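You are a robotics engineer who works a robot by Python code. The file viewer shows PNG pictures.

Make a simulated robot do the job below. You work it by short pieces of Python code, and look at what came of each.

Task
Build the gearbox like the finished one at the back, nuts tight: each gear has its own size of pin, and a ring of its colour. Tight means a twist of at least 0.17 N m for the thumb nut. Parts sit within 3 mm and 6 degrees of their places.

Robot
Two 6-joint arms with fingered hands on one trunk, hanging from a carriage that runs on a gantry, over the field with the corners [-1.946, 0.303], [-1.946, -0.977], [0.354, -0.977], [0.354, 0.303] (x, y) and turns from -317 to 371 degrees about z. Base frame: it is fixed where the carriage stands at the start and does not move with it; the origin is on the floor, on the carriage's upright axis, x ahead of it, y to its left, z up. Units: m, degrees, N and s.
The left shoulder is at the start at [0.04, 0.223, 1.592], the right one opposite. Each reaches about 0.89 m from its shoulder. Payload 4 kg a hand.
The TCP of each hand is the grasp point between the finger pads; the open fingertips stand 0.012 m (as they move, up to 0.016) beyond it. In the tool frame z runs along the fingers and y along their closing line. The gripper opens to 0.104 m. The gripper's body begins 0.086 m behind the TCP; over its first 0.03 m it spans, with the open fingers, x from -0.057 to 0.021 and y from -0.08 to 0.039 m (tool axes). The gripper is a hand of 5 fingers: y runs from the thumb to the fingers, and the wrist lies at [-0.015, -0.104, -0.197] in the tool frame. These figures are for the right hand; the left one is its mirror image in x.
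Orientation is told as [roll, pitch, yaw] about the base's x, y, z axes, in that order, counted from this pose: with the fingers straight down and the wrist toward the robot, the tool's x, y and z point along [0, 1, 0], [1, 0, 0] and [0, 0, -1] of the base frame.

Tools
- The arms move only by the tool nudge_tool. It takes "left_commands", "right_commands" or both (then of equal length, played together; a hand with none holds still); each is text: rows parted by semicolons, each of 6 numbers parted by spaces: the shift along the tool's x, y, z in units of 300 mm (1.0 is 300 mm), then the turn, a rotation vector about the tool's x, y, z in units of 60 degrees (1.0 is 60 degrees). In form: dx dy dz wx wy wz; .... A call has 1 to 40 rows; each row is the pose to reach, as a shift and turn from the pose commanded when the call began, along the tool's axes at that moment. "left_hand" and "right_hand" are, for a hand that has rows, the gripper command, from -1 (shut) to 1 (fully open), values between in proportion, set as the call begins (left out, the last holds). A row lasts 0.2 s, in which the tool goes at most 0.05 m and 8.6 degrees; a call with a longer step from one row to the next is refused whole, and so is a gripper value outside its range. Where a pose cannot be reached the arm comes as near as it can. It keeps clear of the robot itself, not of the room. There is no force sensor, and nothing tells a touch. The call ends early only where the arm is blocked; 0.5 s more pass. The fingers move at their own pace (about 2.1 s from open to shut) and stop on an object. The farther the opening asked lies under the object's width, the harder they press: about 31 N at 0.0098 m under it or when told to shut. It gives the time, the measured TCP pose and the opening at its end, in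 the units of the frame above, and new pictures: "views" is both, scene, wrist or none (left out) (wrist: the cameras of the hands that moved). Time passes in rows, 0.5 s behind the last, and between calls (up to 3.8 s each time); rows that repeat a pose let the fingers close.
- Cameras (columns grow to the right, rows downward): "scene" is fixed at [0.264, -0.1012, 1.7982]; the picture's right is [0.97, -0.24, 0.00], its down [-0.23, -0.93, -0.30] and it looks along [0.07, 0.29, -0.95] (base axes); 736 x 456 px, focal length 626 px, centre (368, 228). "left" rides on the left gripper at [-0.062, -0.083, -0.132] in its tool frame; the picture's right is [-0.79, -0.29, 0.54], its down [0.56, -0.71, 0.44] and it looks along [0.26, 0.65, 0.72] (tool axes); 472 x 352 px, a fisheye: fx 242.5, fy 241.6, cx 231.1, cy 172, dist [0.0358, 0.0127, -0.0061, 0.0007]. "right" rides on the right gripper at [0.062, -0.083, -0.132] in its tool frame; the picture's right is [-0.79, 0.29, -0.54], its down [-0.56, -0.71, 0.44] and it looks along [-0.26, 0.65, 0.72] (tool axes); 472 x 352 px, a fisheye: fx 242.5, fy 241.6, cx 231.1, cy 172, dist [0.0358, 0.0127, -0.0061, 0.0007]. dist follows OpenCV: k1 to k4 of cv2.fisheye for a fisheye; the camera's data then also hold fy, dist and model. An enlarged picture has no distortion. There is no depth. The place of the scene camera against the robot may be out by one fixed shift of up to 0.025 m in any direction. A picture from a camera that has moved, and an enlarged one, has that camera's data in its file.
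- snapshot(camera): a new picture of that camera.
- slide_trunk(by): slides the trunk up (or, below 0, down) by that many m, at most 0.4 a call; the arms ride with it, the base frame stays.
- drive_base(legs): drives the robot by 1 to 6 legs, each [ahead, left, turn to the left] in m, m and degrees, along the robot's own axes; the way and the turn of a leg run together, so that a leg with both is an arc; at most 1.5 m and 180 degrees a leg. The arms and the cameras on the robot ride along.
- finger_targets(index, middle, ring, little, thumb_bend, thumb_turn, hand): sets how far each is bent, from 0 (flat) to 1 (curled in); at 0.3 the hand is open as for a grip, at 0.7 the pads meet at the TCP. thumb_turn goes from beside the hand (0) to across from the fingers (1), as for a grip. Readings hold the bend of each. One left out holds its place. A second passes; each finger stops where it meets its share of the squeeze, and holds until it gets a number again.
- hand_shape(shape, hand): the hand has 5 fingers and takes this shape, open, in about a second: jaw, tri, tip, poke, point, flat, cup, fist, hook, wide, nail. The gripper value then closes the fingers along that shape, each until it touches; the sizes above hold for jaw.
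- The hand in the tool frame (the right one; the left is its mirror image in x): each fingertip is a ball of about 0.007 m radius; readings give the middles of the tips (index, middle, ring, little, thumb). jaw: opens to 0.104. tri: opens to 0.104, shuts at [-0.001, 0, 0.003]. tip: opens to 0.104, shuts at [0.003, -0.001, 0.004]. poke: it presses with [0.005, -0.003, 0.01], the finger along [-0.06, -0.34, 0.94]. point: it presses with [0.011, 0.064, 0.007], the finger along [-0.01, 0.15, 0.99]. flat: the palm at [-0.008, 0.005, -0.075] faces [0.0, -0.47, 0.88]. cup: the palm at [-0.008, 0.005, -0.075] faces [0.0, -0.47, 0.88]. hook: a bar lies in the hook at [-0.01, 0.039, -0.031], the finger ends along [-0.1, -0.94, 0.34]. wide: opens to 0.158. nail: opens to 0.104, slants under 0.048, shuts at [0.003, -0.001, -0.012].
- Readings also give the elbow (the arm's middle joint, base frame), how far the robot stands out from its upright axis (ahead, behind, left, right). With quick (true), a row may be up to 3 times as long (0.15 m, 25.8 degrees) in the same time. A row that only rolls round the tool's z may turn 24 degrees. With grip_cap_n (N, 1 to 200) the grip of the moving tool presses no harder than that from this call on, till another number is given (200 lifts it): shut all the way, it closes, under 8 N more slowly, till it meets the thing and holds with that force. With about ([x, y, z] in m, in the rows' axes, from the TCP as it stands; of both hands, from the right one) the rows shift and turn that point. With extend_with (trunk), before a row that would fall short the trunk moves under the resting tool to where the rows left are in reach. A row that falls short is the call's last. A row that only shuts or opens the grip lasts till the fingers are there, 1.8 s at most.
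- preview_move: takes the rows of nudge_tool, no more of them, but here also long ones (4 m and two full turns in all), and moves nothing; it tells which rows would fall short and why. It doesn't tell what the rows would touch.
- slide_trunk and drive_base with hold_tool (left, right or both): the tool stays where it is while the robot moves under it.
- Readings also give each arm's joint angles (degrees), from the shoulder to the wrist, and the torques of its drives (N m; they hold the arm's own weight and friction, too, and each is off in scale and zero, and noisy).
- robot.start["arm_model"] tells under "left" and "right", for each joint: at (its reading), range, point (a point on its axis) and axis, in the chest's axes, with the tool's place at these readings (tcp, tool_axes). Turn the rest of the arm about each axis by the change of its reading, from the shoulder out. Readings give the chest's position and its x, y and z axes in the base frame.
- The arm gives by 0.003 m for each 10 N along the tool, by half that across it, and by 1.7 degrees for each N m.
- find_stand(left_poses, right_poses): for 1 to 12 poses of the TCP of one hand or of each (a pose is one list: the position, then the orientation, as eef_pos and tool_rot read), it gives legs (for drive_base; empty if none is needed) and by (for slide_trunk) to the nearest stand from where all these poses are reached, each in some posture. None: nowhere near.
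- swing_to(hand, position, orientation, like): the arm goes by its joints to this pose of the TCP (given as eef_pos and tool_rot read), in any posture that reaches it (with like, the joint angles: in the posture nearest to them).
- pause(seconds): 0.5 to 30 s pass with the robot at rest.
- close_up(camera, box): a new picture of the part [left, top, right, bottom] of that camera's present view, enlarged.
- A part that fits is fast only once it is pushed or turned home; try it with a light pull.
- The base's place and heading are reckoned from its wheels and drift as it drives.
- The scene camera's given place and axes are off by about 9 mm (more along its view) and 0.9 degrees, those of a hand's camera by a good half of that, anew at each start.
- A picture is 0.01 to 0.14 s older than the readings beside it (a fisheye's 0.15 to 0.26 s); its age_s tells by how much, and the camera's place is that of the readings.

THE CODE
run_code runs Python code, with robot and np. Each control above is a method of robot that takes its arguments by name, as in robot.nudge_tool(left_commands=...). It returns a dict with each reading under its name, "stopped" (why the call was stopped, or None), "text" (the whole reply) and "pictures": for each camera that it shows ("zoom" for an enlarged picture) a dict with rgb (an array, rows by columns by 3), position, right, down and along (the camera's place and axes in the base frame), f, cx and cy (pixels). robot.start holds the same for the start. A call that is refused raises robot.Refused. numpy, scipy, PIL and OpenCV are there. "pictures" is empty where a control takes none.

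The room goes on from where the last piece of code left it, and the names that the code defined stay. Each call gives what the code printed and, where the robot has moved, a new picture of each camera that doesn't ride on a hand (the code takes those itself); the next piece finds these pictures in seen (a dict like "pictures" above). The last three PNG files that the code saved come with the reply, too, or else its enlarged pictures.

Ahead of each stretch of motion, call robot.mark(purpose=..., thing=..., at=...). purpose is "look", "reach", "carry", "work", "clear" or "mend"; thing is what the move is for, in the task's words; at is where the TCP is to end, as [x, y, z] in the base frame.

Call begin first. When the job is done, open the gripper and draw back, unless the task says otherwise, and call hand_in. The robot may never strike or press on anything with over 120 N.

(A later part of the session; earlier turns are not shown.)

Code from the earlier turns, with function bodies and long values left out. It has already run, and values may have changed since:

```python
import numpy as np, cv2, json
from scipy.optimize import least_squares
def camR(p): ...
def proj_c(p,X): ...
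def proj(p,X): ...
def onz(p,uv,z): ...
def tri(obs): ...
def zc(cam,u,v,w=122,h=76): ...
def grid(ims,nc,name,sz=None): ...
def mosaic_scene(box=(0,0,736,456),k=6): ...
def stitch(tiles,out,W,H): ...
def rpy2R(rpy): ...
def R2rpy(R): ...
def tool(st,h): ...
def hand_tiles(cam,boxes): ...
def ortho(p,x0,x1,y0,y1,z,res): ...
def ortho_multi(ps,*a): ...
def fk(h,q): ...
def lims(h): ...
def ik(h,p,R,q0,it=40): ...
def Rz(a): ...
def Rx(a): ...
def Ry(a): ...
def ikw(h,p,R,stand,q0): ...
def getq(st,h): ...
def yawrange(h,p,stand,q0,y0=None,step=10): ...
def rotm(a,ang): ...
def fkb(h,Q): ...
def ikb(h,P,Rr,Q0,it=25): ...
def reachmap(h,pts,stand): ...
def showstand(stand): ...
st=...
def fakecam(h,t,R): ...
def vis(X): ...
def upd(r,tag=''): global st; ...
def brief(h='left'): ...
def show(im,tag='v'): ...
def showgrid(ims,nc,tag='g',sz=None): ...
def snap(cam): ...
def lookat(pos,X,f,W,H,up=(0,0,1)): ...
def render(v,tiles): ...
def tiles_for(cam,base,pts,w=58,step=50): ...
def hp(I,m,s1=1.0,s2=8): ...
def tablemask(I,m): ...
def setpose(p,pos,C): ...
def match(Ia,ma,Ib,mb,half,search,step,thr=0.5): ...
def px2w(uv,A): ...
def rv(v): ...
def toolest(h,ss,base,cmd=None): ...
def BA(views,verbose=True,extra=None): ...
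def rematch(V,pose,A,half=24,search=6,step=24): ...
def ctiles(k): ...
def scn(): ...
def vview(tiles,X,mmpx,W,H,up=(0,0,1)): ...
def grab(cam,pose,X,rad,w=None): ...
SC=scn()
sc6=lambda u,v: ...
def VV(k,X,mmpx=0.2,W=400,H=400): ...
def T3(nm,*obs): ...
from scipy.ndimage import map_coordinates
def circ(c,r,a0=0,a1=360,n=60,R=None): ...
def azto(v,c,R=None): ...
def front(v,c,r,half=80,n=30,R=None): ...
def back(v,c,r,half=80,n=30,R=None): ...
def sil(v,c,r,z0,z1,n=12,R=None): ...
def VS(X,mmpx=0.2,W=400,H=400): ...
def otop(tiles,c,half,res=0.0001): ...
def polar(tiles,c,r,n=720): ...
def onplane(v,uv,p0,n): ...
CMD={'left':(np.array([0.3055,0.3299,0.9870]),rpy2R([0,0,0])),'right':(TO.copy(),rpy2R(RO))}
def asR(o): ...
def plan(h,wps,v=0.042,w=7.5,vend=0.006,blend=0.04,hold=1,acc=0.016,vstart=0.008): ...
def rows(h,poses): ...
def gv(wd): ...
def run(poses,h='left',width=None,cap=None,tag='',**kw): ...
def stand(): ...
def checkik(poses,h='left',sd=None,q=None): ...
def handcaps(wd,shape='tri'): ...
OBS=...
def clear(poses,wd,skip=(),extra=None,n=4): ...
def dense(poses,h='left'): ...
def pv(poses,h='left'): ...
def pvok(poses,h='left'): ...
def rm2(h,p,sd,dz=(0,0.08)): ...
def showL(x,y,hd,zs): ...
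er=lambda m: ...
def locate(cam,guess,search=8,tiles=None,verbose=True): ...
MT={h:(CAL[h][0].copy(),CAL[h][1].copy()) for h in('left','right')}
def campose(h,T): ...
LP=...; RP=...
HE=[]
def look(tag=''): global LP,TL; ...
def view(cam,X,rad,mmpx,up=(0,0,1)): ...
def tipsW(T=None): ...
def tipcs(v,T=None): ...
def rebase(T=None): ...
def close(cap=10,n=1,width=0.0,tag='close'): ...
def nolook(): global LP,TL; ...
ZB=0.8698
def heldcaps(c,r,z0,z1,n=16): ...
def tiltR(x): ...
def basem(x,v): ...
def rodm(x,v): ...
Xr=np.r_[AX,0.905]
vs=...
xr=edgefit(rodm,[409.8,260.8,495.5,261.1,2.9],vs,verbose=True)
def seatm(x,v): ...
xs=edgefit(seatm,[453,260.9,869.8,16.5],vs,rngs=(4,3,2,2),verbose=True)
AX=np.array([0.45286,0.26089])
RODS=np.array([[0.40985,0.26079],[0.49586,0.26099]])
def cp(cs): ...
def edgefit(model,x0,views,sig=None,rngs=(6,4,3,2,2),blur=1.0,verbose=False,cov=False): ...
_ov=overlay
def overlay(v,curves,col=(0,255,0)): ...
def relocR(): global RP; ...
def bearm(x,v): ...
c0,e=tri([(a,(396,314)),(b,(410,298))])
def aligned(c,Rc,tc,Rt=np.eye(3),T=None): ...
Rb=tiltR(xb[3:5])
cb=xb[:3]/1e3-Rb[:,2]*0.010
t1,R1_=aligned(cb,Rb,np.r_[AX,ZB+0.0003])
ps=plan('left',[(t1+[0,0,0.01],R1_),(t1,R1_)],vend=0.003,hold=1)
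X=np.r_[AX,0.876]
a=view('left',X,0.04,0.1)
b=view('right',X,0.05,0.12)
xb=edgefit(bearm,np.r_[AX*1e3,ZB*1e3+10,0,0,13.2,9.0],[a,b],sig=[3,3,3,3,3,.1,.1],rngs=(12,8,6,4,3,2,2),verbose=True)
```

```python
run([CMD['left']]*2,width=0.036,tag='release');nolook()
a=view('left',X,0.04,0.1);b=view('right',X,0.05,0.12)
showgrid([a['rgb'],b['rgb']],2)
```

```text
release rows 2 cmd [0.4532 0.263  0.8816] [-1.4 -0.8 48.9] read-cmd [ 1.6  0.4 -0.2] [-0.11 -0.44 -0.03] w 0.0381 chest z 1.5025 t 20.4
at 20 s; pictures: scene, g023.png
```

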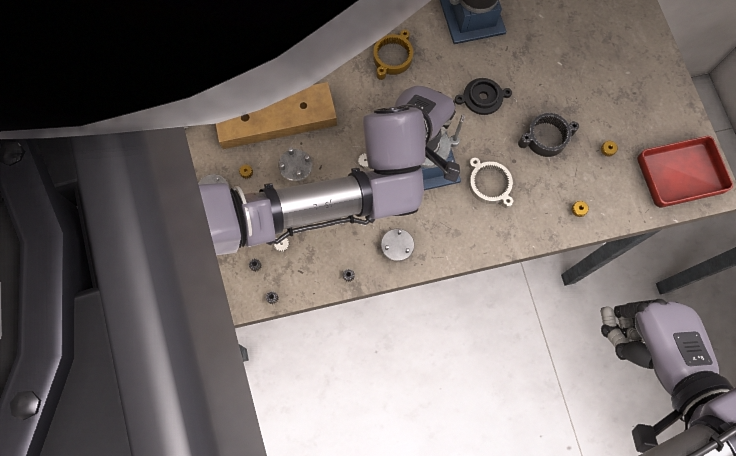

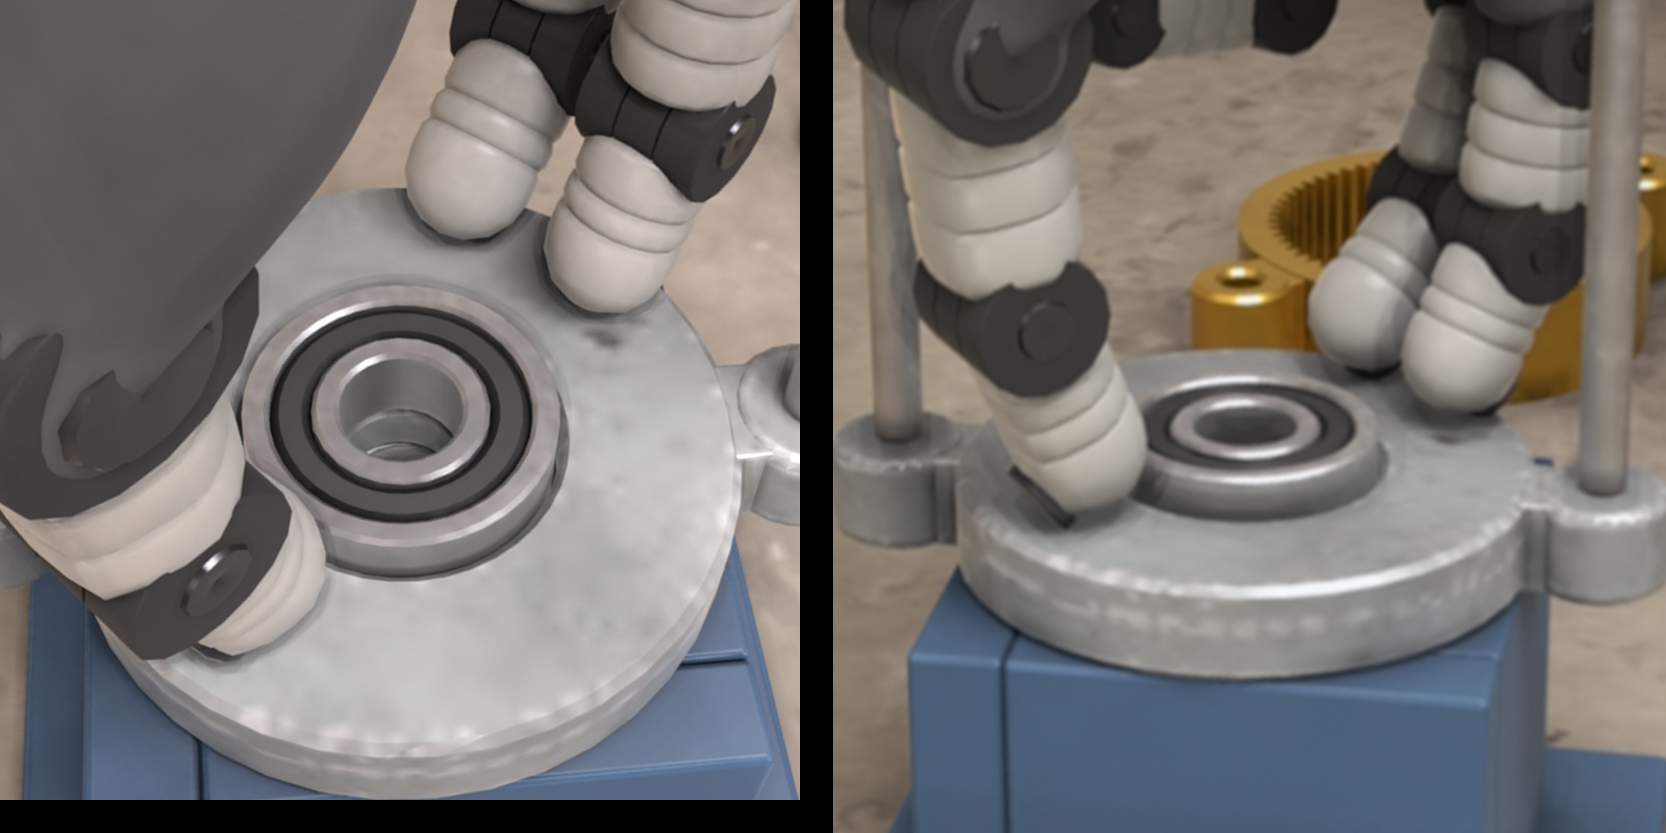

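```python
look('bear released');relocR()
a=view('left',X,0.04,0.1);b=view('right',X,0.05,0.12)
bm=lambda x,v:bearm(x,v)[:2]
xb=edgefit(bm,np.r_[AX*1e3,ZB*1e3+5,0,0,13.2,9.0],[a,b],sig=[3,3,3,3,3,.1,.1],rngs=(8,6,4,3,2,2),verbose=True)
v=vview(ctiles('R1'),np.r_[AX,ZB],0.06,800,600);v2=vview([SC],np.r_[AX,ZB],0.06,800,600,(0,1,0))
cs=lambda v:[back(v,np.r_[AX,ZB-d],0.0163,60,15) for d in(0,0.001,0.005,0.006,0.007)]
showgrid([overlay(v,cs(v)),overlay(v2,cs(v2))],2)
```

```text
loc left 12 tiles 607 pts med 0.086 d [-0.37  0.39  0.34] [-0.064 -0.122  0.01 ] sd [0.01 0.02 0.02]
  tool(vis)-cmd [0.78 0.67 0.47] [-0.18 -0.47 -0.04]
loc right 7 tiles 830 pts med 0.126 d [0.31 0.3  0.16] [ 0.012 -0.011  0.   ] sd [0.03 0.02 0.03]
fit [452.83 260.81 875.04   0.04  -0.04  13.22   9.  ] sd [0.01 0.02 0.02 0.08 0.08 0.01 0.01] rms 0.62 used [1.0, 0.96]
at 20 s; pictures: g024.png
```

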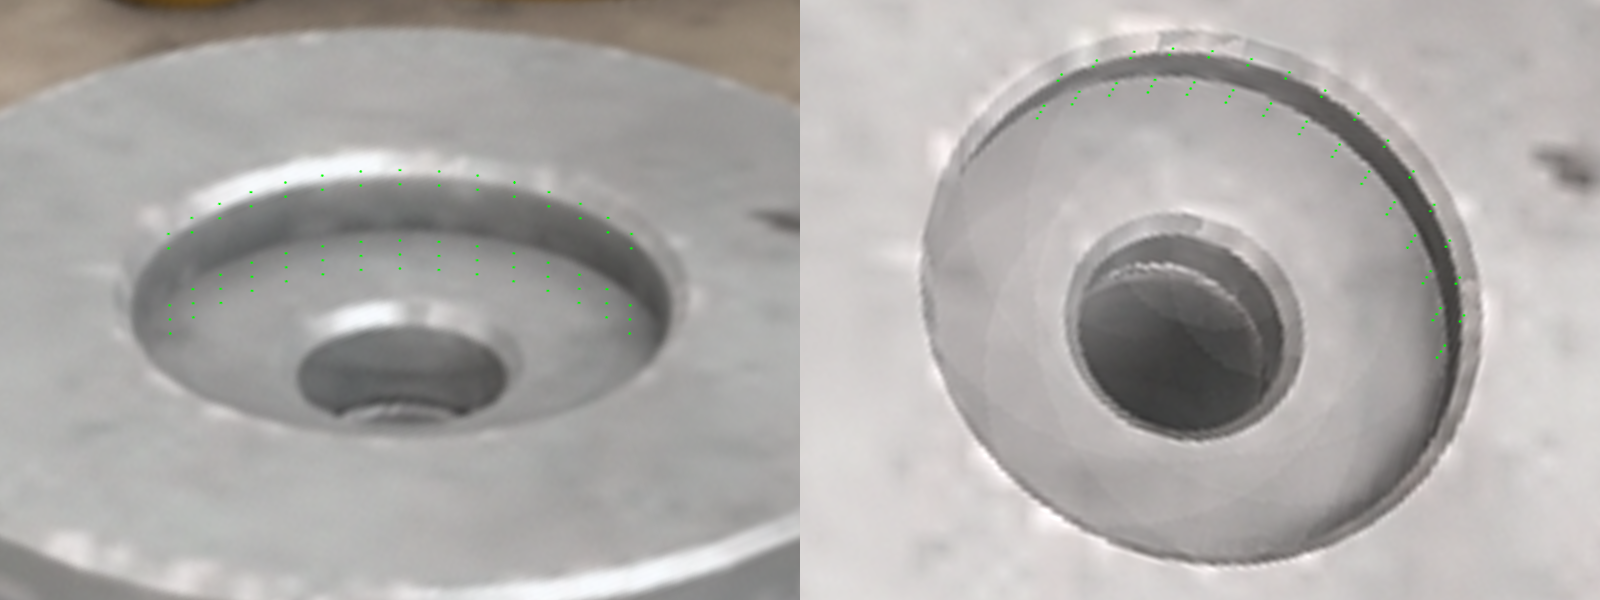

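```python
ZB=0.8703;OBS['stack']=(AX[0],AX[1],0.035,ZB);OBS['rodL']=(*RODS[0],0.003,0.9533);OBS['rodR']=(*RODS[1],0.003,0.9533)
def handcs(v,wd,T=None):
    T=T or TL;P,r,nm=handcaps(wd);return [circ(T[0]+T[1]@p,q,R=camR(v),n=36) for i,(p,q,k) in enumerate(zip(P,r,nm)) if i%7 in(0,6) and k in('thumb','index','middle','ring','little')]
Xh=TL[0]+[0,0,0.04]
b=view('right',Xh,0.07,0.17);c=view('scene',Xh,0.07,0.17)
showgrid([overlay(b,handcs(b,0.038)),overlay(c,handcs(c,0.038))],2);print(st['left_fingertips'])
def clr(t,R,wd,keys):
    P,r,nm=handcaps(wd);W=t+P@R.T;out=1
    for k in keys:
        x,y,ro,z=OBS[k] if isinstance(k,str) else k
        dr=np.hypot(W[:,0]-x,W[:,1]-y)-ro;dz=W[:,2]-z;out=min(out,(np.where((dr>0)&(dz>0),np.hypot(dr,dz),np.maximum(dr,dz))-r).min())
    return out
ys=np.arange(-90,111,10);print('    ',' '.join('%4d'%y for y in ys))
for al in range(0,360,15):
    t=np.r_[AX+0.0205*np.array([np.cos(np.radians(al)),np.sin(np.radians(al))]),0.908]
    print('%4d'%al,' '.join('%4.0f'%(1e3*min(clr(t,asR(y),w,('rodL','rodR')) for w in(0.012,0.026))) for y in ys))
```

```text
[[-0.0077, 0.0255, 0.0045], [0.01, 0.025, 0.0043], [0.026, -0.007, -0.0553], [0.042, -0.0101, -0.062], [0.0001, -0.0276, 0.0024]]
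      -90  -80  -70  -60  -50  -40  -30  -20  -10    0   10   20   30   40   50   60   70   80   90  100  110
   0   -7   -7   -6   -4   -3   -6  -10   -9   -5   -4   -7  -11   -9   -5   -1    2    5    8   10    7    2
  15   -8   -7   -5   -3   -6  -10   -8   -5   -5   -9  -12   -7   -3    0    4    7   10   12   10    8    4
  30   -9   -7   -5   -4   -9  -10   -6   -4   -9  -12   -8   -3    2    6    9   12   15   11    9    8    5
  45  -10  -10   -6   -5  -10   -9   -4   -6  -11   -9   -4    1    6   10   15   18   15   11    8    6    4
  60   -7  -11   -9   -3   -9  -10   -4   -4   -7   -5   -1    4    9   14   19   22   15   10    6    4    2
  75   -4   -7  -11   -6   -7  -12   -5    1   -1   -0    3    3    5    9   14   20   16    9    5    1   -1
  90   -8   -4   -9   -7   -3  -11   -7    2    4    4    1   -1   -0    4    9   15   16    9    4   -1   -5
 105   -7   -6   -3   -4    1   -6   -6    1    9    4   -2   -6   -5   -1    5   10   15    9    4   -1   -7
 120   -3   -6   -1   -1    2   -0   -3    0    8    2   -4   -9  -10   -4    2    7   12    8    4   -0   -4
 135    1   -3   -3    3    3    5    0    1    5   -0   -6  -11  -10   -5    0    5    9    4    1   -2   -5
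 150    5    1   -2    3    5    7    4    2    2   -3   -8  -12   -8   -4    1    5    5    1   -2   -6   -9
 165    8    4   -0    1    6    7    5    1   -3   -7  -11   -9   -5   -1    3    5    1   -2   -6   -8   -8
 180   10    7    2   -0    4    4   -0   -4   -8  -11   -8   -4   -0    3    4    0   -3   -6   -7   -7   -6
 195   10    8    4   -0    1   -1   -5   -9  -11   -7   -3    1    5    3   -1   -4   -7   -8   -8   -7   -5
 210    9    8    5    1   -2   -5  -10  -11   -6   -2    2    6    3   -1   -4   -7  -10  -11   -9   -7   -5
 225    8    6    4    1   -4   -8  -13   -8   -3   -0    2    7    3   -0   -3   -5   -6   -8  -10  -10   -6
 240    6    4    2   -1   -5   -8  -10   -6   -0   -2   -3    3    6    1   -3   -5   -4   -4   -7  -11   -9
 255    5    1   -1   -3   -7   -7   -6   -5   -2   -3   -7   -3    5    1   -4   -9  -10   -8   -4   -7  -11
 270    4   -1   -5   -7   -9   -8   -4   -8   -7   -3  -10   -7    1    3   -1   -5   -7   -9   -8   -4   -9
 285    4   -1   -7  -10   -9   -6   -5  -10  -10   -3  -10   -9   -2   -1   -1   -0   -2   -5   -7   -6   -3
 300    4   -0   -4   -5   -4   -5   -9  -12   -7   -4  -11   -8   -2   -5   -6   -4    1    0   -3   -6   -1
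 315    1   -2   -5   -6   -8  -10  -11   -8   -4   -7  -11   -6   -4  -10  -11   -6   -1    4    1   -3   -3
 330   -2   -6   -9  -11  -11   -9   -6   -3   -7  -11   -8   -3   -7  -12  -10   -5   -0    4    5    1   -2
 345   -6   -8   -8   -8   -6   -4   -4   -8  -11   -7   -3   -6  -10  -10   -6   -2    2    5    8    4   -0
at 20 s; pictures: g025.png
```

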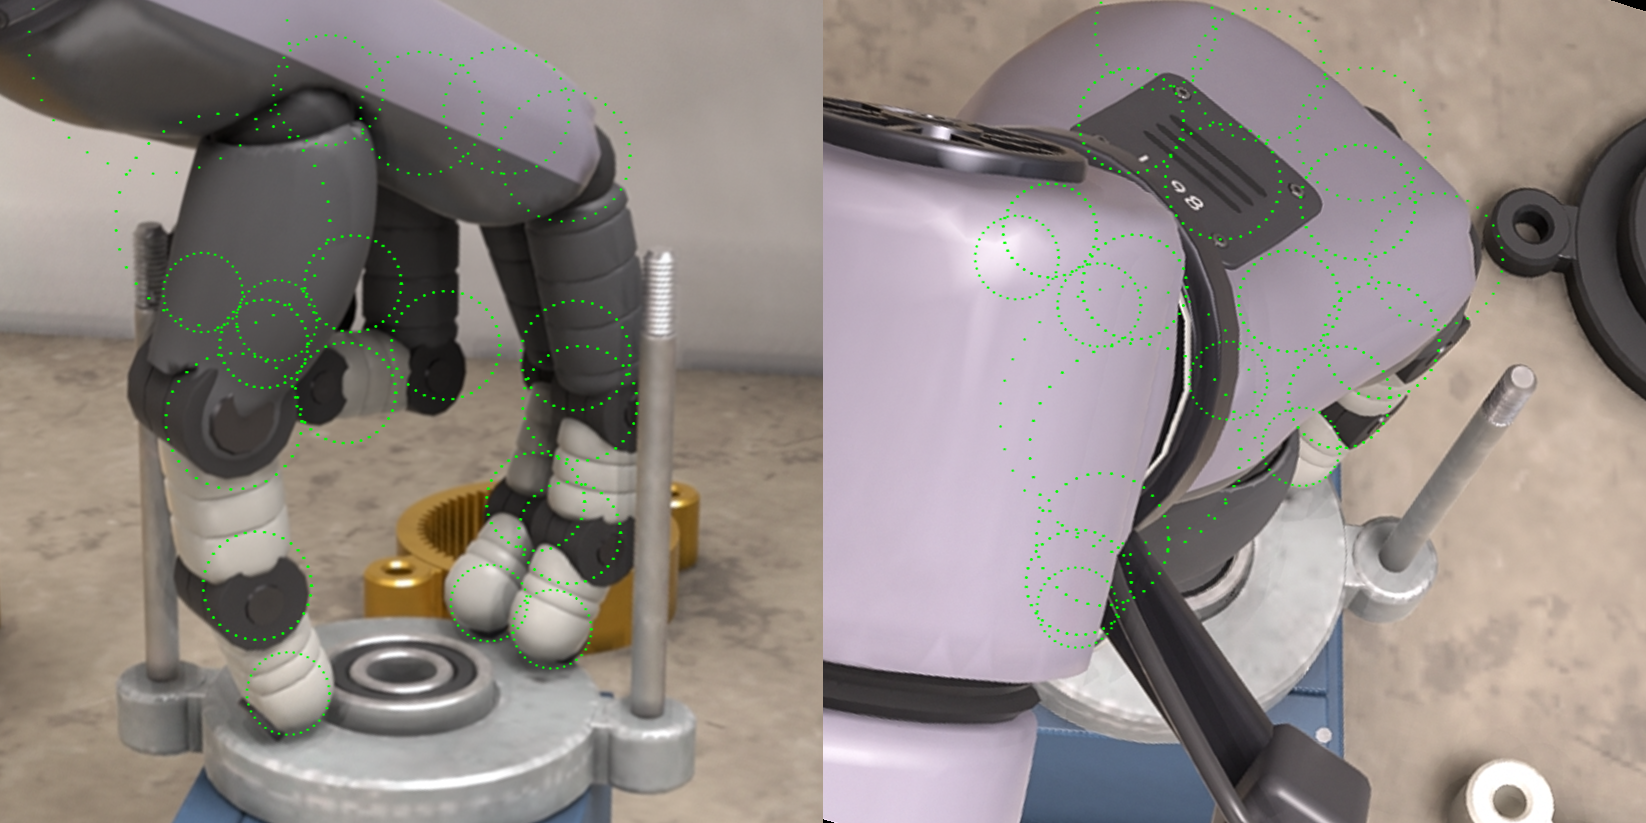

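```python
_hc={}
def handcaps(wd,shape='tri'):
    key=round(wd,4)
    if key in _hc: return _hc[key]
    a=np.clip(wd/0.104,0,1.2);f=lambda c,o:np.array(c)*(1-a)+np.array(o)*a
    ch={'thumb':([(0,-35,-110),f((0,-24,-76),(0,-32,-78)),f((-2,-31,-45),(-2,-44,-51)),f((0,-19,-15),(0,-55,-20)),f((0,-9,4),(0,-60,2))],[16,16,11,9,7]),
        'index':([(-13,24,-80),f((-10,25,-34),(-10,42,-37)),f((-8,17,-12),(-10,51,-13)),f((-6,7,4),(-11,58,4))],[10,9.5,8.5,7]),
        'middle':([(10,33,-85),f((10,40,-34),(10,62,-42)),f((10,22,-10),(10,65,-13)),f((10,7,4),(10,59,5))],[11,10,9,7]),
        'ring':([(30,30,-82),(29,30,-41),(27,4,-39),(26,-7,-55)],[10,9,8,7]),
        'little':([(47,22,-85),(46,24,-49),(43,1,-46),(42,-10,-62)],[10,9,8,7]),
        'palm1':([(-8,15,-88),(42,12,-90)],[15,15]),'palm2':([(-8,-20,-108),(40,-20,-108)],[18,18]),'palm3':([(0,-55,-135),(32,-55,-135)],[24,24]),
        'cam':([(-66,-92,-143),(-30,-80,-175)],[22,12]),'wrist':([(15,-80,-165),(15,-104,-197)],[45,55])}
    pts=[];rs=[];nm=[]
    for k,(c,r) in ch.items():
        for i in range(len(c)-1):
            for t in np.linspace(0,1,7): pts.append(np.array(c[i])*(1-t)+np.array(c[i+1])*t);rs.append(r[i]*(1-t)+r[i+1]*t);nm.append(k)
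    _hc[key]=(np.array(pts)/1e3,np.array(rs)/1e3,nm);return _hc[key]
def pinxy(c,r,al): return np.array(c[:2])+r*np.array([np.cos(np.radians(al)),np.sin(np.radians(al))])
ys=np.arange(-70,101,5)
for a0 in(55,60,65,70,75,80):
    o=[]
    for al in a0+np.arange(4)*90:
        cl=[1e3*min(clr(np.r_[pinxy(AX,0.0205,al),0.908],asR(y),w,('rodL','rodR')) for w in(0.012,0.026)) for y in ys];j=np.argmax(cl);o.append('%d: %.1f@%d'%(al,cl[j],ys[j]))
    print(o)
CAR={'c4':dict(n=4,rp=20.5,r=4.0,hp=17,sl=60,sr=6),'c3m':dict(n=3,rp=19,r=3.0,hp=14,sl=14,sr=10),'c3s':dict(n=3,rp=17.5,r=2.0,hp=11,sl=11,sr=7)}
def carR(x): return tiltR(x[3:5])@Rz(x[5])
def carm(k,shaft=False,th=4.0):
    C=CAR[k]
    def m(x,v):
        c=x[:3]/1e3;R=carR(x);cs=[back(v,c-R[:,2]*0.0003,0.0267,80,40,R),front(v,c-R[:,2]*(th/1e3-0.0003),0.0267,80,40,R)]
        for i in range(C['n']):
            a=2*np.pi*i/C['n'];p=c+R@[C['rp']/1e3*np.cos(a),C['rp']/1e3*np.sin(a),0]
            cs+=sil(v,p,C['r']/1e3,0.002,(C['hp']-2)/1e3,10,R)
        if shaft: cs+=sil(v,c,C['sr']/1e3,-C['sl']/1e3,-0.02,25,R)
        return cs
    return m
Xc=np.array([0.2383,0.2779,0.85])
vs=[vview(ctiles('R1'),Xc,0.13,530,800),vview([SC],Xc,0.13,530,800,(0,1,0)),vview(ctiles('L1'),Xc,0.13,530,800)]
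xc4=edgefit(carm('c4'),[238.3,277.9,864.7,0,0,5.7],vs,sig=[3,3,3,.1,.1,5],verbose=True)
tops=lambda k,x:[circ(x[:3]/1e3+carR(x)@[CAR[k]['rp']/1e3*np.cos(a),CAR[k]['rp']/1e3*np.sin(a),CAR[k]['hp']/1e3],CAR[k]['r']/1e3-0.0012,n=14) for a in 2*np.pi*np.arange(CAR[k]['n'])/CAR[k]['n']]
showgrid([overlay(v,carm('c4',v is vs[0])(xc4,v)+tops('c4',xc4)) for v in vs],3)
```

```text
['55: 22.4@65', '145: 9.1@-45', '235: 7.8@25', '325: 5.5@85']
['60: 23.7@65', '150: 9.6@-40', '240: 7.1@30', '330: 6.5@85']
['65: 23.9@60', '155: 11.0@-40', '245: 8.4@30', '335: 6.5@85']
['70: 24.0@65', '160: 10.4@-40', '250: 7.6@35', '340: 7.1@90']
['75: 23.2@65', '165: 9.5@-45', '255: 8.0@35', '345: 7.9@90']
['80: 21.4@65', '170: 8.5@-45', '260: 7.5@35', '350: 8.6@90']
fit [238.36 277.61 864.64  -0.18  -0.23   6.23] sd [0.01 0.01 0.02 0.04 0.04 0.03] rms 0.65 used [0.79, 0.86, 0.68]
at 20 s; pictures: g026.png
```

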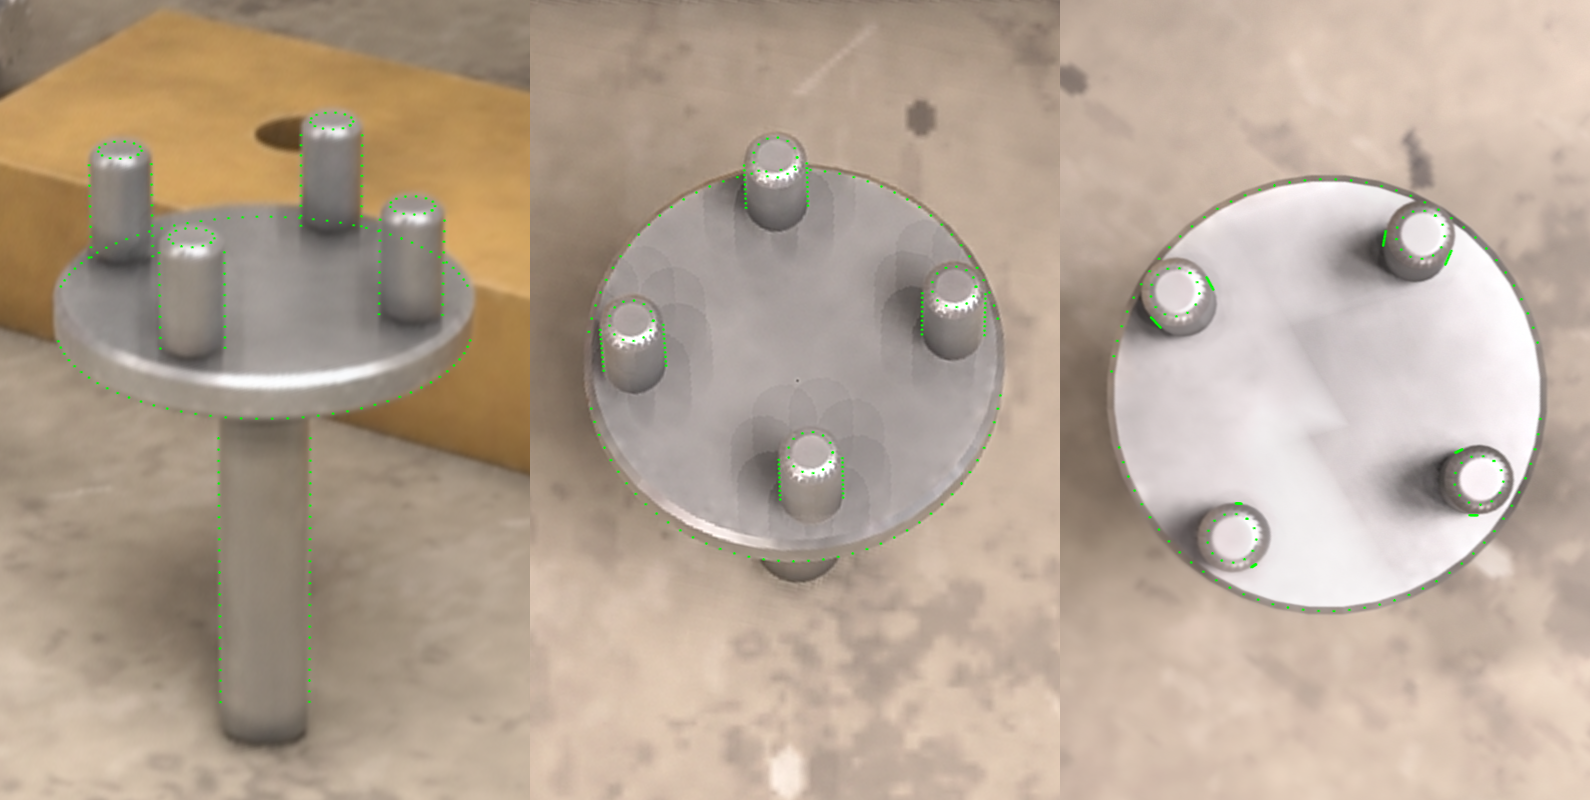

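```python
def elev(v,c): d=v['position']-c;return np.degrees(np.arcsin(d[2]/np.linalg.norm(d)))
def carm(k,shaft=False,pintop=True,free=False,pins=None):
    C=CAR[k]
    def m(x,v):
        c=x[:3]/1e3;R=carR(x);z=R[:,2];lo=elev(v,c)<42;th=(x[6] if free else C['th'])/1e3;hp_=(x[7] if free else C['hp'])/1e3;rp=(x[8] if free else C['rp'])/1e3;ch=0.0008
        cs=[back(v,c,0.027-ch,45,24,R) if lo else back(v,c-z*ch,0.027,80,40,R),front(v,c-z*th,0.027-ch,45,24,R) if lo else front(v,c-z*(th-ch),0.027,80,40,R)]
        for i in(range(C['n']) if pins is None else pins):
            a=2*np.pi*i/C['n'];p=c+R@[rp*np.cos(a),rp*np.sin(a),0];r=C['r']/1e3
            cs+=sil(v,p,r,0.002,hp_-0.002,10,R)+[front(v,p,r,60,8,R)]
            if pintop: cs+=[back(v,p+z*hp_,r-C['ch']/1e3,40,6,R) if lo else back(v,p+z*(hp_-C['ch']/1e3),r,70,8,R)]
        if shaft: cs+=sil(v,c,C['sr']/1e3,-C['sl']/1e3,-0.02,25,R)
        return cs
    return m
CAR['c4'].update(ch=1.4,th=5,hp=16);CAR['c3m'].update(ch=1.1,th=4,hp=13.5);CAR['c3s'].update(ch=0.8,th=4,hp=10.5)
XC={}
ims=[]
for k,x0 in(('c4',[238.36,277.6,865.4,0,0,6.2,5,16,20.5]),('c3m',[370.7,124.9,819,0,0,68.5,4,13.5,19]),('c3s',[97.2,286,816.3,0,0,48,4,10.5,17.5])):
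    Xc=np.array(x0[:3])/1e3
    vs=[vview([SC],Xc,0.13,500,500,(0,1,0)),vview(ctiles('L0'),Xc,0.13,500,500),vview(ctiles('R1'),Xc,0.13,500,500) if k!='c3s' else view('right',Xc,0.0325,0.13)]
    x=edgefit(carm(k,free=True),x0,vs,sig=[3,3,3,.01,.01,5,1,1,.3],rngs=(8,6,4,3,2,2),verbose=True);XC[k]=x
    ims+=[overlay(v,carm(k,free=True)(x,v)) for v in vs]
nm=showgrid(ims,3)
```

```text
fit [238.32 277.58 866.44  -0.     0.     6.22   5.6   15.87  20.53] sd [0.01 0.01 0.02 0.01 0.01 0.02 0.03 0.03 0.01] rms 0.52 used [0.79, 0.9, 0.96]
fit [370.51 125.19 820.2    0.     0.    68.59   5.72  12.87  18.99] sd [0.01 0.01 0.02 0.01 0.01 0.03 0.03 0.03 0.01] rms 0.69 used [0.93, 0.87, 0.94]
fit [ 97.21 285.83 817.75  -0.     0.    49.09   5.9    8.49  17.46] sd [0.01 0.01 0.02 0.01 0.01 0.03 0.03 0.03 0.01] rms 0.74 used [0.88, 0.8, 0.93]
at 20 s; pictures: g027.png
```

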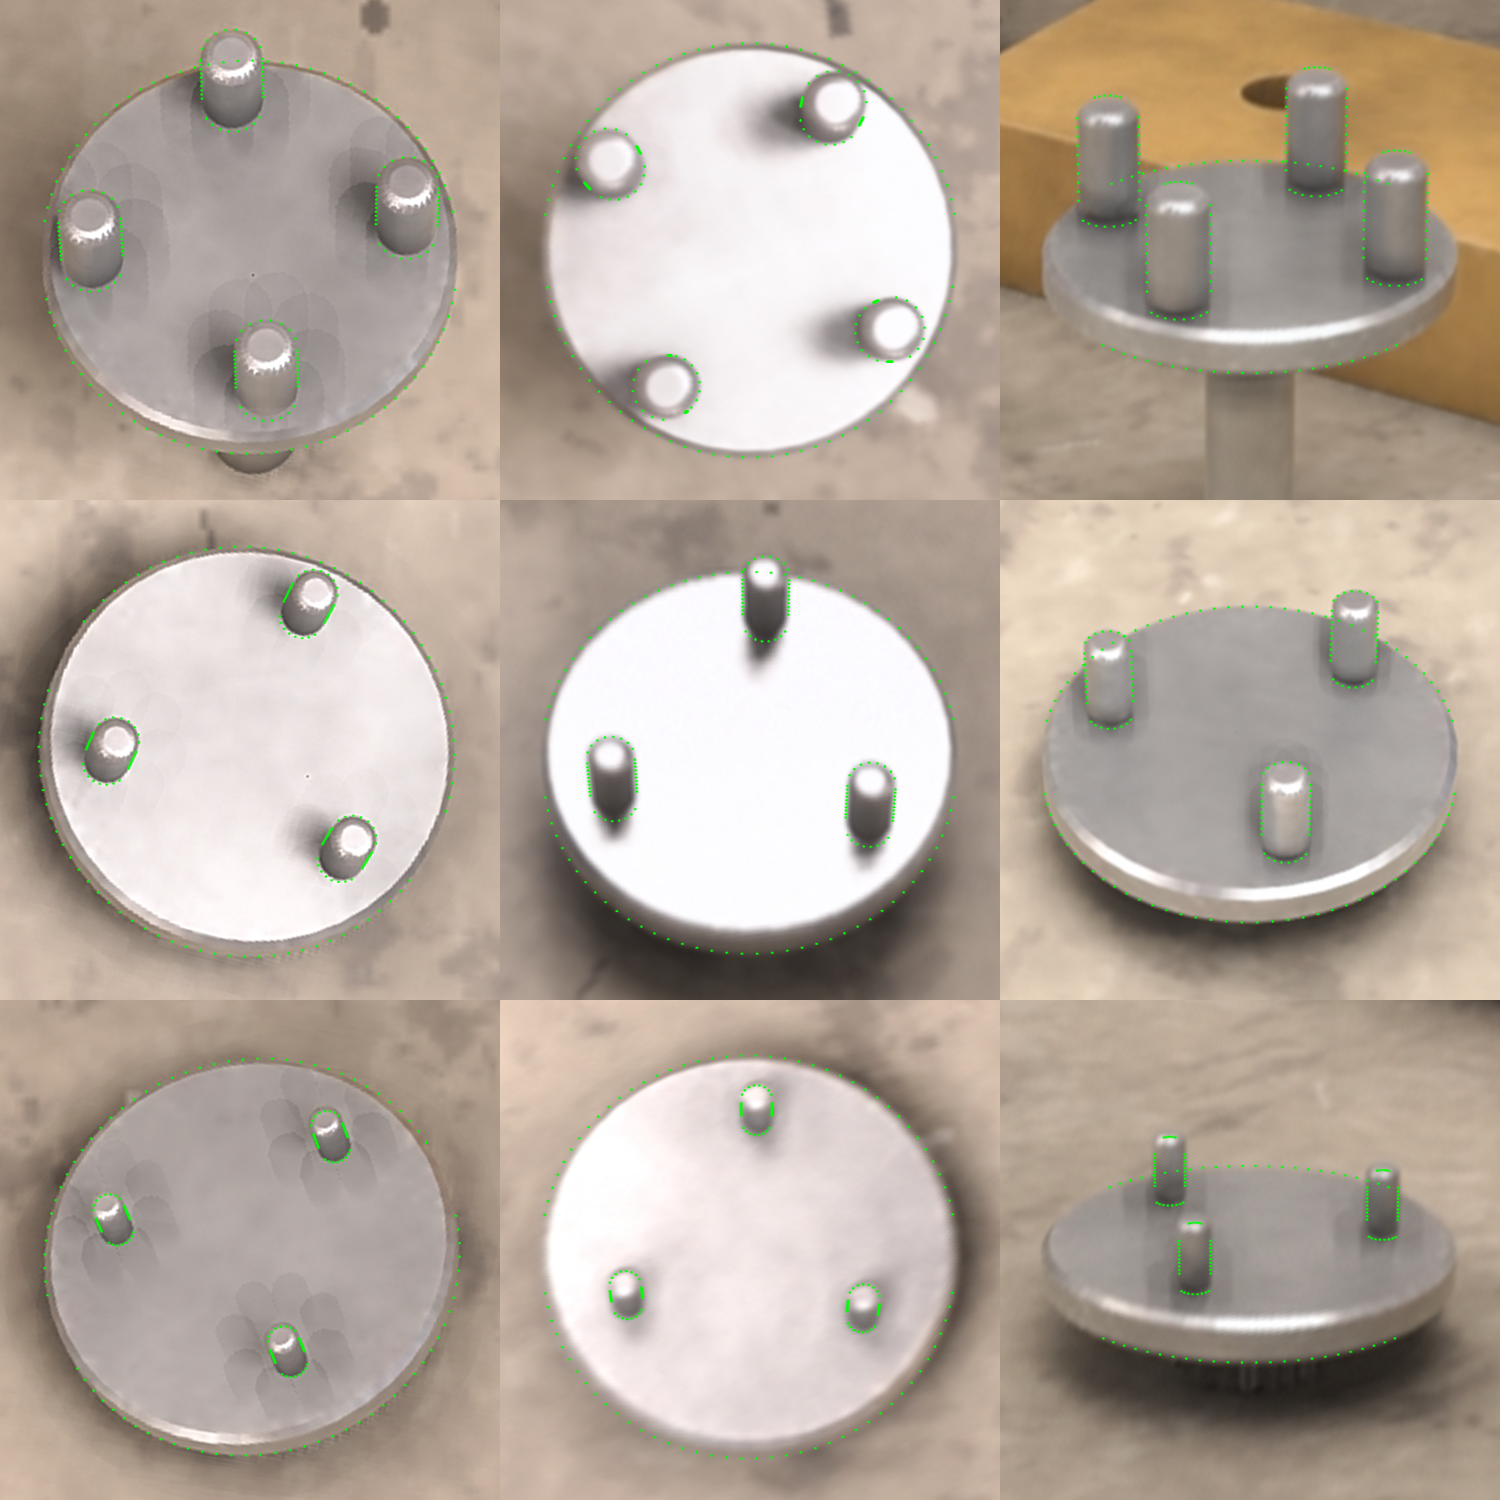

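```python
CAR['c4'].update(th=5.7,hp=15.7);CAR['c3m'].update(th=5.7,hp=12.7);CAR['c3s'].update(th=5.7,hp=9.5,sl=11)
GC=np.array([0.0,-0.001,0.0038])   # middle of the three fingertip balls in the tool frame
def grasppose(c,yaw,lean=1.0):
    R=asR(yaw)@Rx(lean);return np.array(c)-R@GC,R
print((asR(0)@Rx(1.0))@np.array(st['left_fingertips'])[[0,1,4]].T)
rebase()
g,Rg=grasppose([0.2383,0.2776,0.8634],-11,-1.0);print(Rg@np.array(st['left_fingertips'])[[0,1,4]].T)
p0=CMD['left'][0]
ps=plan('left',[([p0[0],p0[1],0.985],49),([0.30,0.27,0.975],5),(g+[0,0,0.06],Rg),(g+[0,0,0.012],Rg)],blend=[0.018,0.05,0.03])
checkik(ps);clear(dense(ps)[8:],0.07,skip=('stack',));clear(dense(ps),0.04,skip=('stack',));print(pv(ps))
```

```text
[[ 0.0254  0.0249 -0.0276]
 [-0.0077  0.01    0.0001]
 [-0.0049 -0.0047 -0.0019]]
[[ 0.0236  0.0265 -0.027 ]
 [-0.0124  0.005   0.0054]
 [-0.0041 -0.0039 -0.0029]]
ik: err 0.0001 margin 19.4 maxstep 10.9 min|j6| 25 end [-42.  27. 105.  34. -25. -16.]
clear: c4 7.7(thumb), rodR 16.1(index), rodL 17.8(index), y1 60.8(index)
clear: c4 -6.4(thumb), rodR 10.4(index), rodL 11.4(thumb), block 16.6(middle)
every row is in reach
at 20 s; pictures: scene
```

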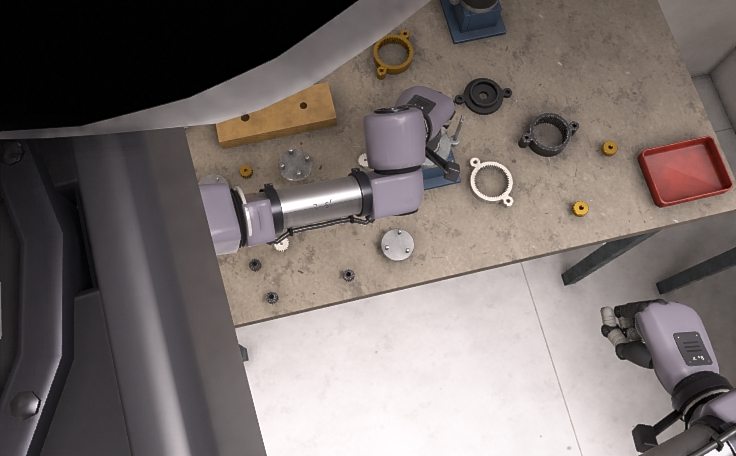

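```python
g,Rg=grasppose([0.2383,0.2776,0.8634],-11,-1.3)
robot.mark(purpose='reach',thing='four-pin carrier',at=list(g))
ps=plan('left',[([p0[0],p0[1],0.985],49),([0.30,0.27,0.975],5),(g+[0,0,0.06],Rg),(g+[0,0,0.008],Rg)],blend=[0.018,0.05,0.03])
clear(dense(ps),0.07,skip=('stack',))
run(ps,width=0.070,tag='hover c4');look('c4 hover');relocR();print(st['left_fingertips'])
X=np.array([0.2383,0.2776,0.868])
a=view('left',X,0.05,0.125);b=view('right',X,0.06,0.15)
showgrid([overlay(a,tipcs(a)+carm('c4')(XC['c4'],a)),overlay(b,tipcs(b))],2)
```

```text
clear: c4 7.3(index), rodR 10.5(index), rodL 11.5(thumb), block 16.6(middle)
hover c4 rows 16 cmd [0.2392 0.2774 0.8752] [  0.   -1.3 -11. ] read-cmd [-0.7 -1.8 -1.6] [ 0.27  0.35 -0.1 ] w 0.0722 chest z 1.5025 t 24.1
loc left 13 tiles 521 pts med 0.091 d [ 0.21 -1.8  -1.7 ] [ 0.022 -0.101 -0.01 ] sd [0.01 0.02 0.02]
  tool(vis)-cmd [ 0.02 -2.31 -2.64] [ 0.2   0.15 -0.06]
loc right 7 tiles 834 pts med 0.127 d [-0.21 -0.44 -0.01] [-0.035 -0.002 -0.007] sd [0.03 0.02 0.03]
[[-0.0093, 0.0424, 0.004], [0.0103, 0.0422, 0.0039], [0.026, -0.007, -0.0553], [0.042, -0.0101, -0.062], [-0.0002, -0.0434, 0.0031]]
at 24 s; pictures: scene, g028.png
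```

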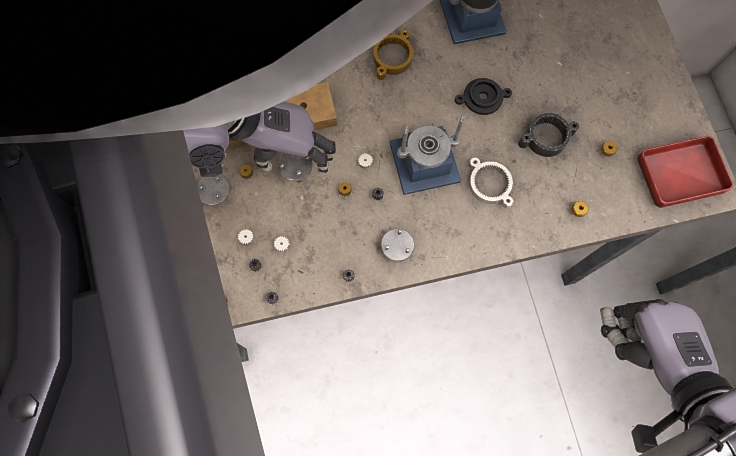

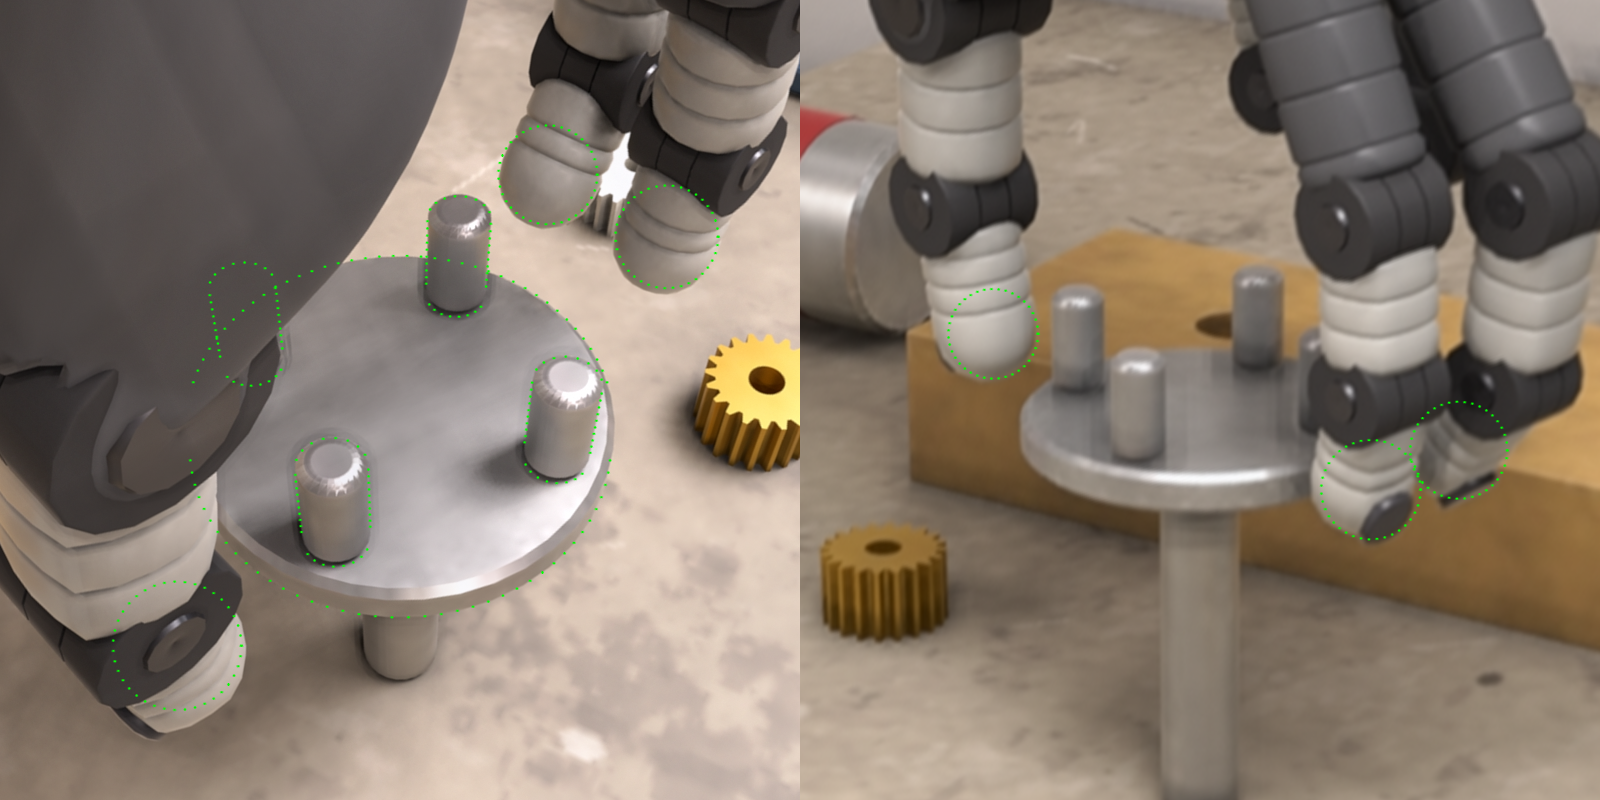

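```python
def tipm(x,v):
    T=(TL[0]+TL[1]@x[:3]/1e3,TL[1]);W=tipsW(T);out=[]
    own=np.linalg.norm(v['position']-LP[0])<1e-6
    for j,(a0,a1) in (((0,(20,200)),(1,(20,220))) if own else ((0,(20,170)),(4,(0,140)))):
        out.append(circ(W[j],x[3]/1e3,a0,a1,30,R=camR(v)))
    return out
xt=edgefit(tipm,[0,0,0,7],[a,b],sig=[2,2,2,.2],rngs=(8,6,4,3,2),verbose=True)
showgrid([overlay(a,tipm(xt,a)),overlay(b,tipm(xt,b))],2)
for e in HE: 
    R=e['cam'][1]@MT['left'][1].T;t=e['cam'][0]-R@MT['left'][0];print(e['tag'],((t-e['read'][0])*1e3).round(1),(R.T@(t-e['read'][0])*1e3).round(1))
```

```text
fit [-0.18 -0.56  0.68  6.88] sd [0.03 0.03 0.05 0.03] rms 0.95 used [0.98, 0.92]
bear hover [ 1.3 -0.7  0.3] [-0.2  1.4 -0.3]
bear hover asm [-0.9  0.1  0.7] [ 0.7 -0.5 -0.7]
bear low [-0.3  0.5 -0.1] [0.5 0.2 0.1]
bear released [-0.8  0.3  0.7] [ 0.8 -0.3 -0.7]
c4 hover [ 0.7 -0.5 -1. ] [-0.3  0.8  1. ]
at 24 s; pictures: g029.png
```

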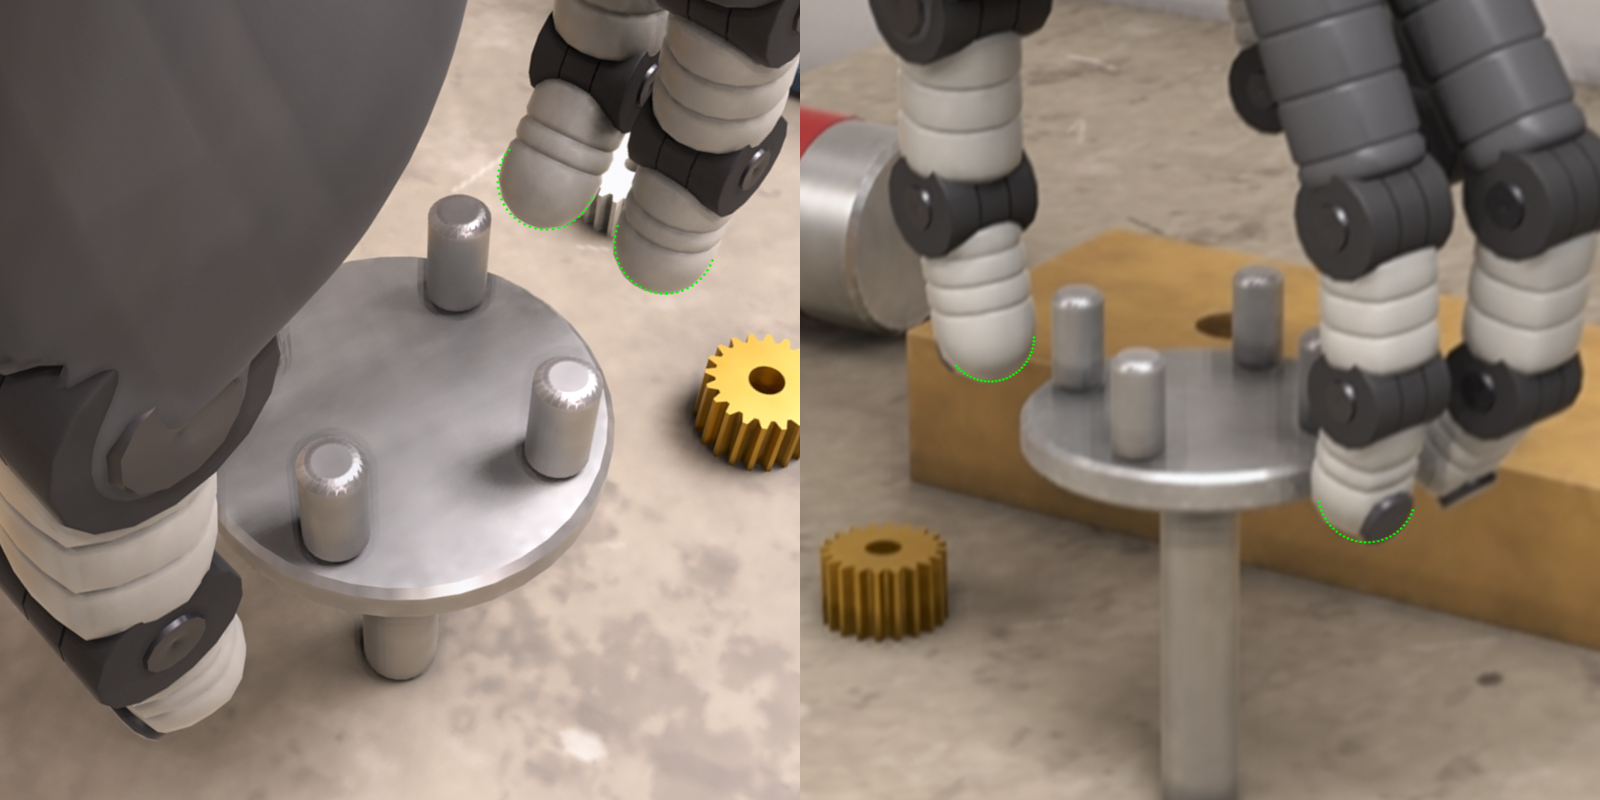

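```python
MT['left']=(MT['left'][0]-xt[:3]/1e3,MT['left'][1]);TL=(TL[0]+TL[1]@xt[:3]/1e3,TL[1])
GC=np.array([0.0005,-0.0005,0.0038])
rebase();g,Rg=grasppose([0.2383,0.2776,0.8634],-11,-1.0)
run(plan('left',[(g,Rg)],hold=0),width=0.062,tag='down')
close(12,n=4);nolook()
a=view('left',X,0.05,0.125);b=view('right',X,0.06,0.15)
showgrid([overlay(a,tipcs(a)+carm('c4')(XC['c4'],a)),overlay(b,tipcs(b)+carm('c4',True)(XC['c4'],b))],2)
```

```text
down rows 1 cmd [0.2386 0.277  0.8672] [  0.  -1. -11.] read-cmd [-1.3 -0.   1.5] [ 0.12  0.08 -0.1 ] w 0.0647 chest z 1.5025 t 24.7
close rows 4 cmd [0.2386 0.277  0.8672] [  0.  -1. -11.] read-cmd [-1.  -0.1  1.6] [0.12 0.08 0.  ] w 0.0456 chest z 1.501 t 26.4
  tips [-0.0082, 0.0286, 0.0045] [0.0109, 0.0297, 0.0041] [-0.0004, -0.0319, 0.0025]
at 26 s; pictures: scene, g030.png
```

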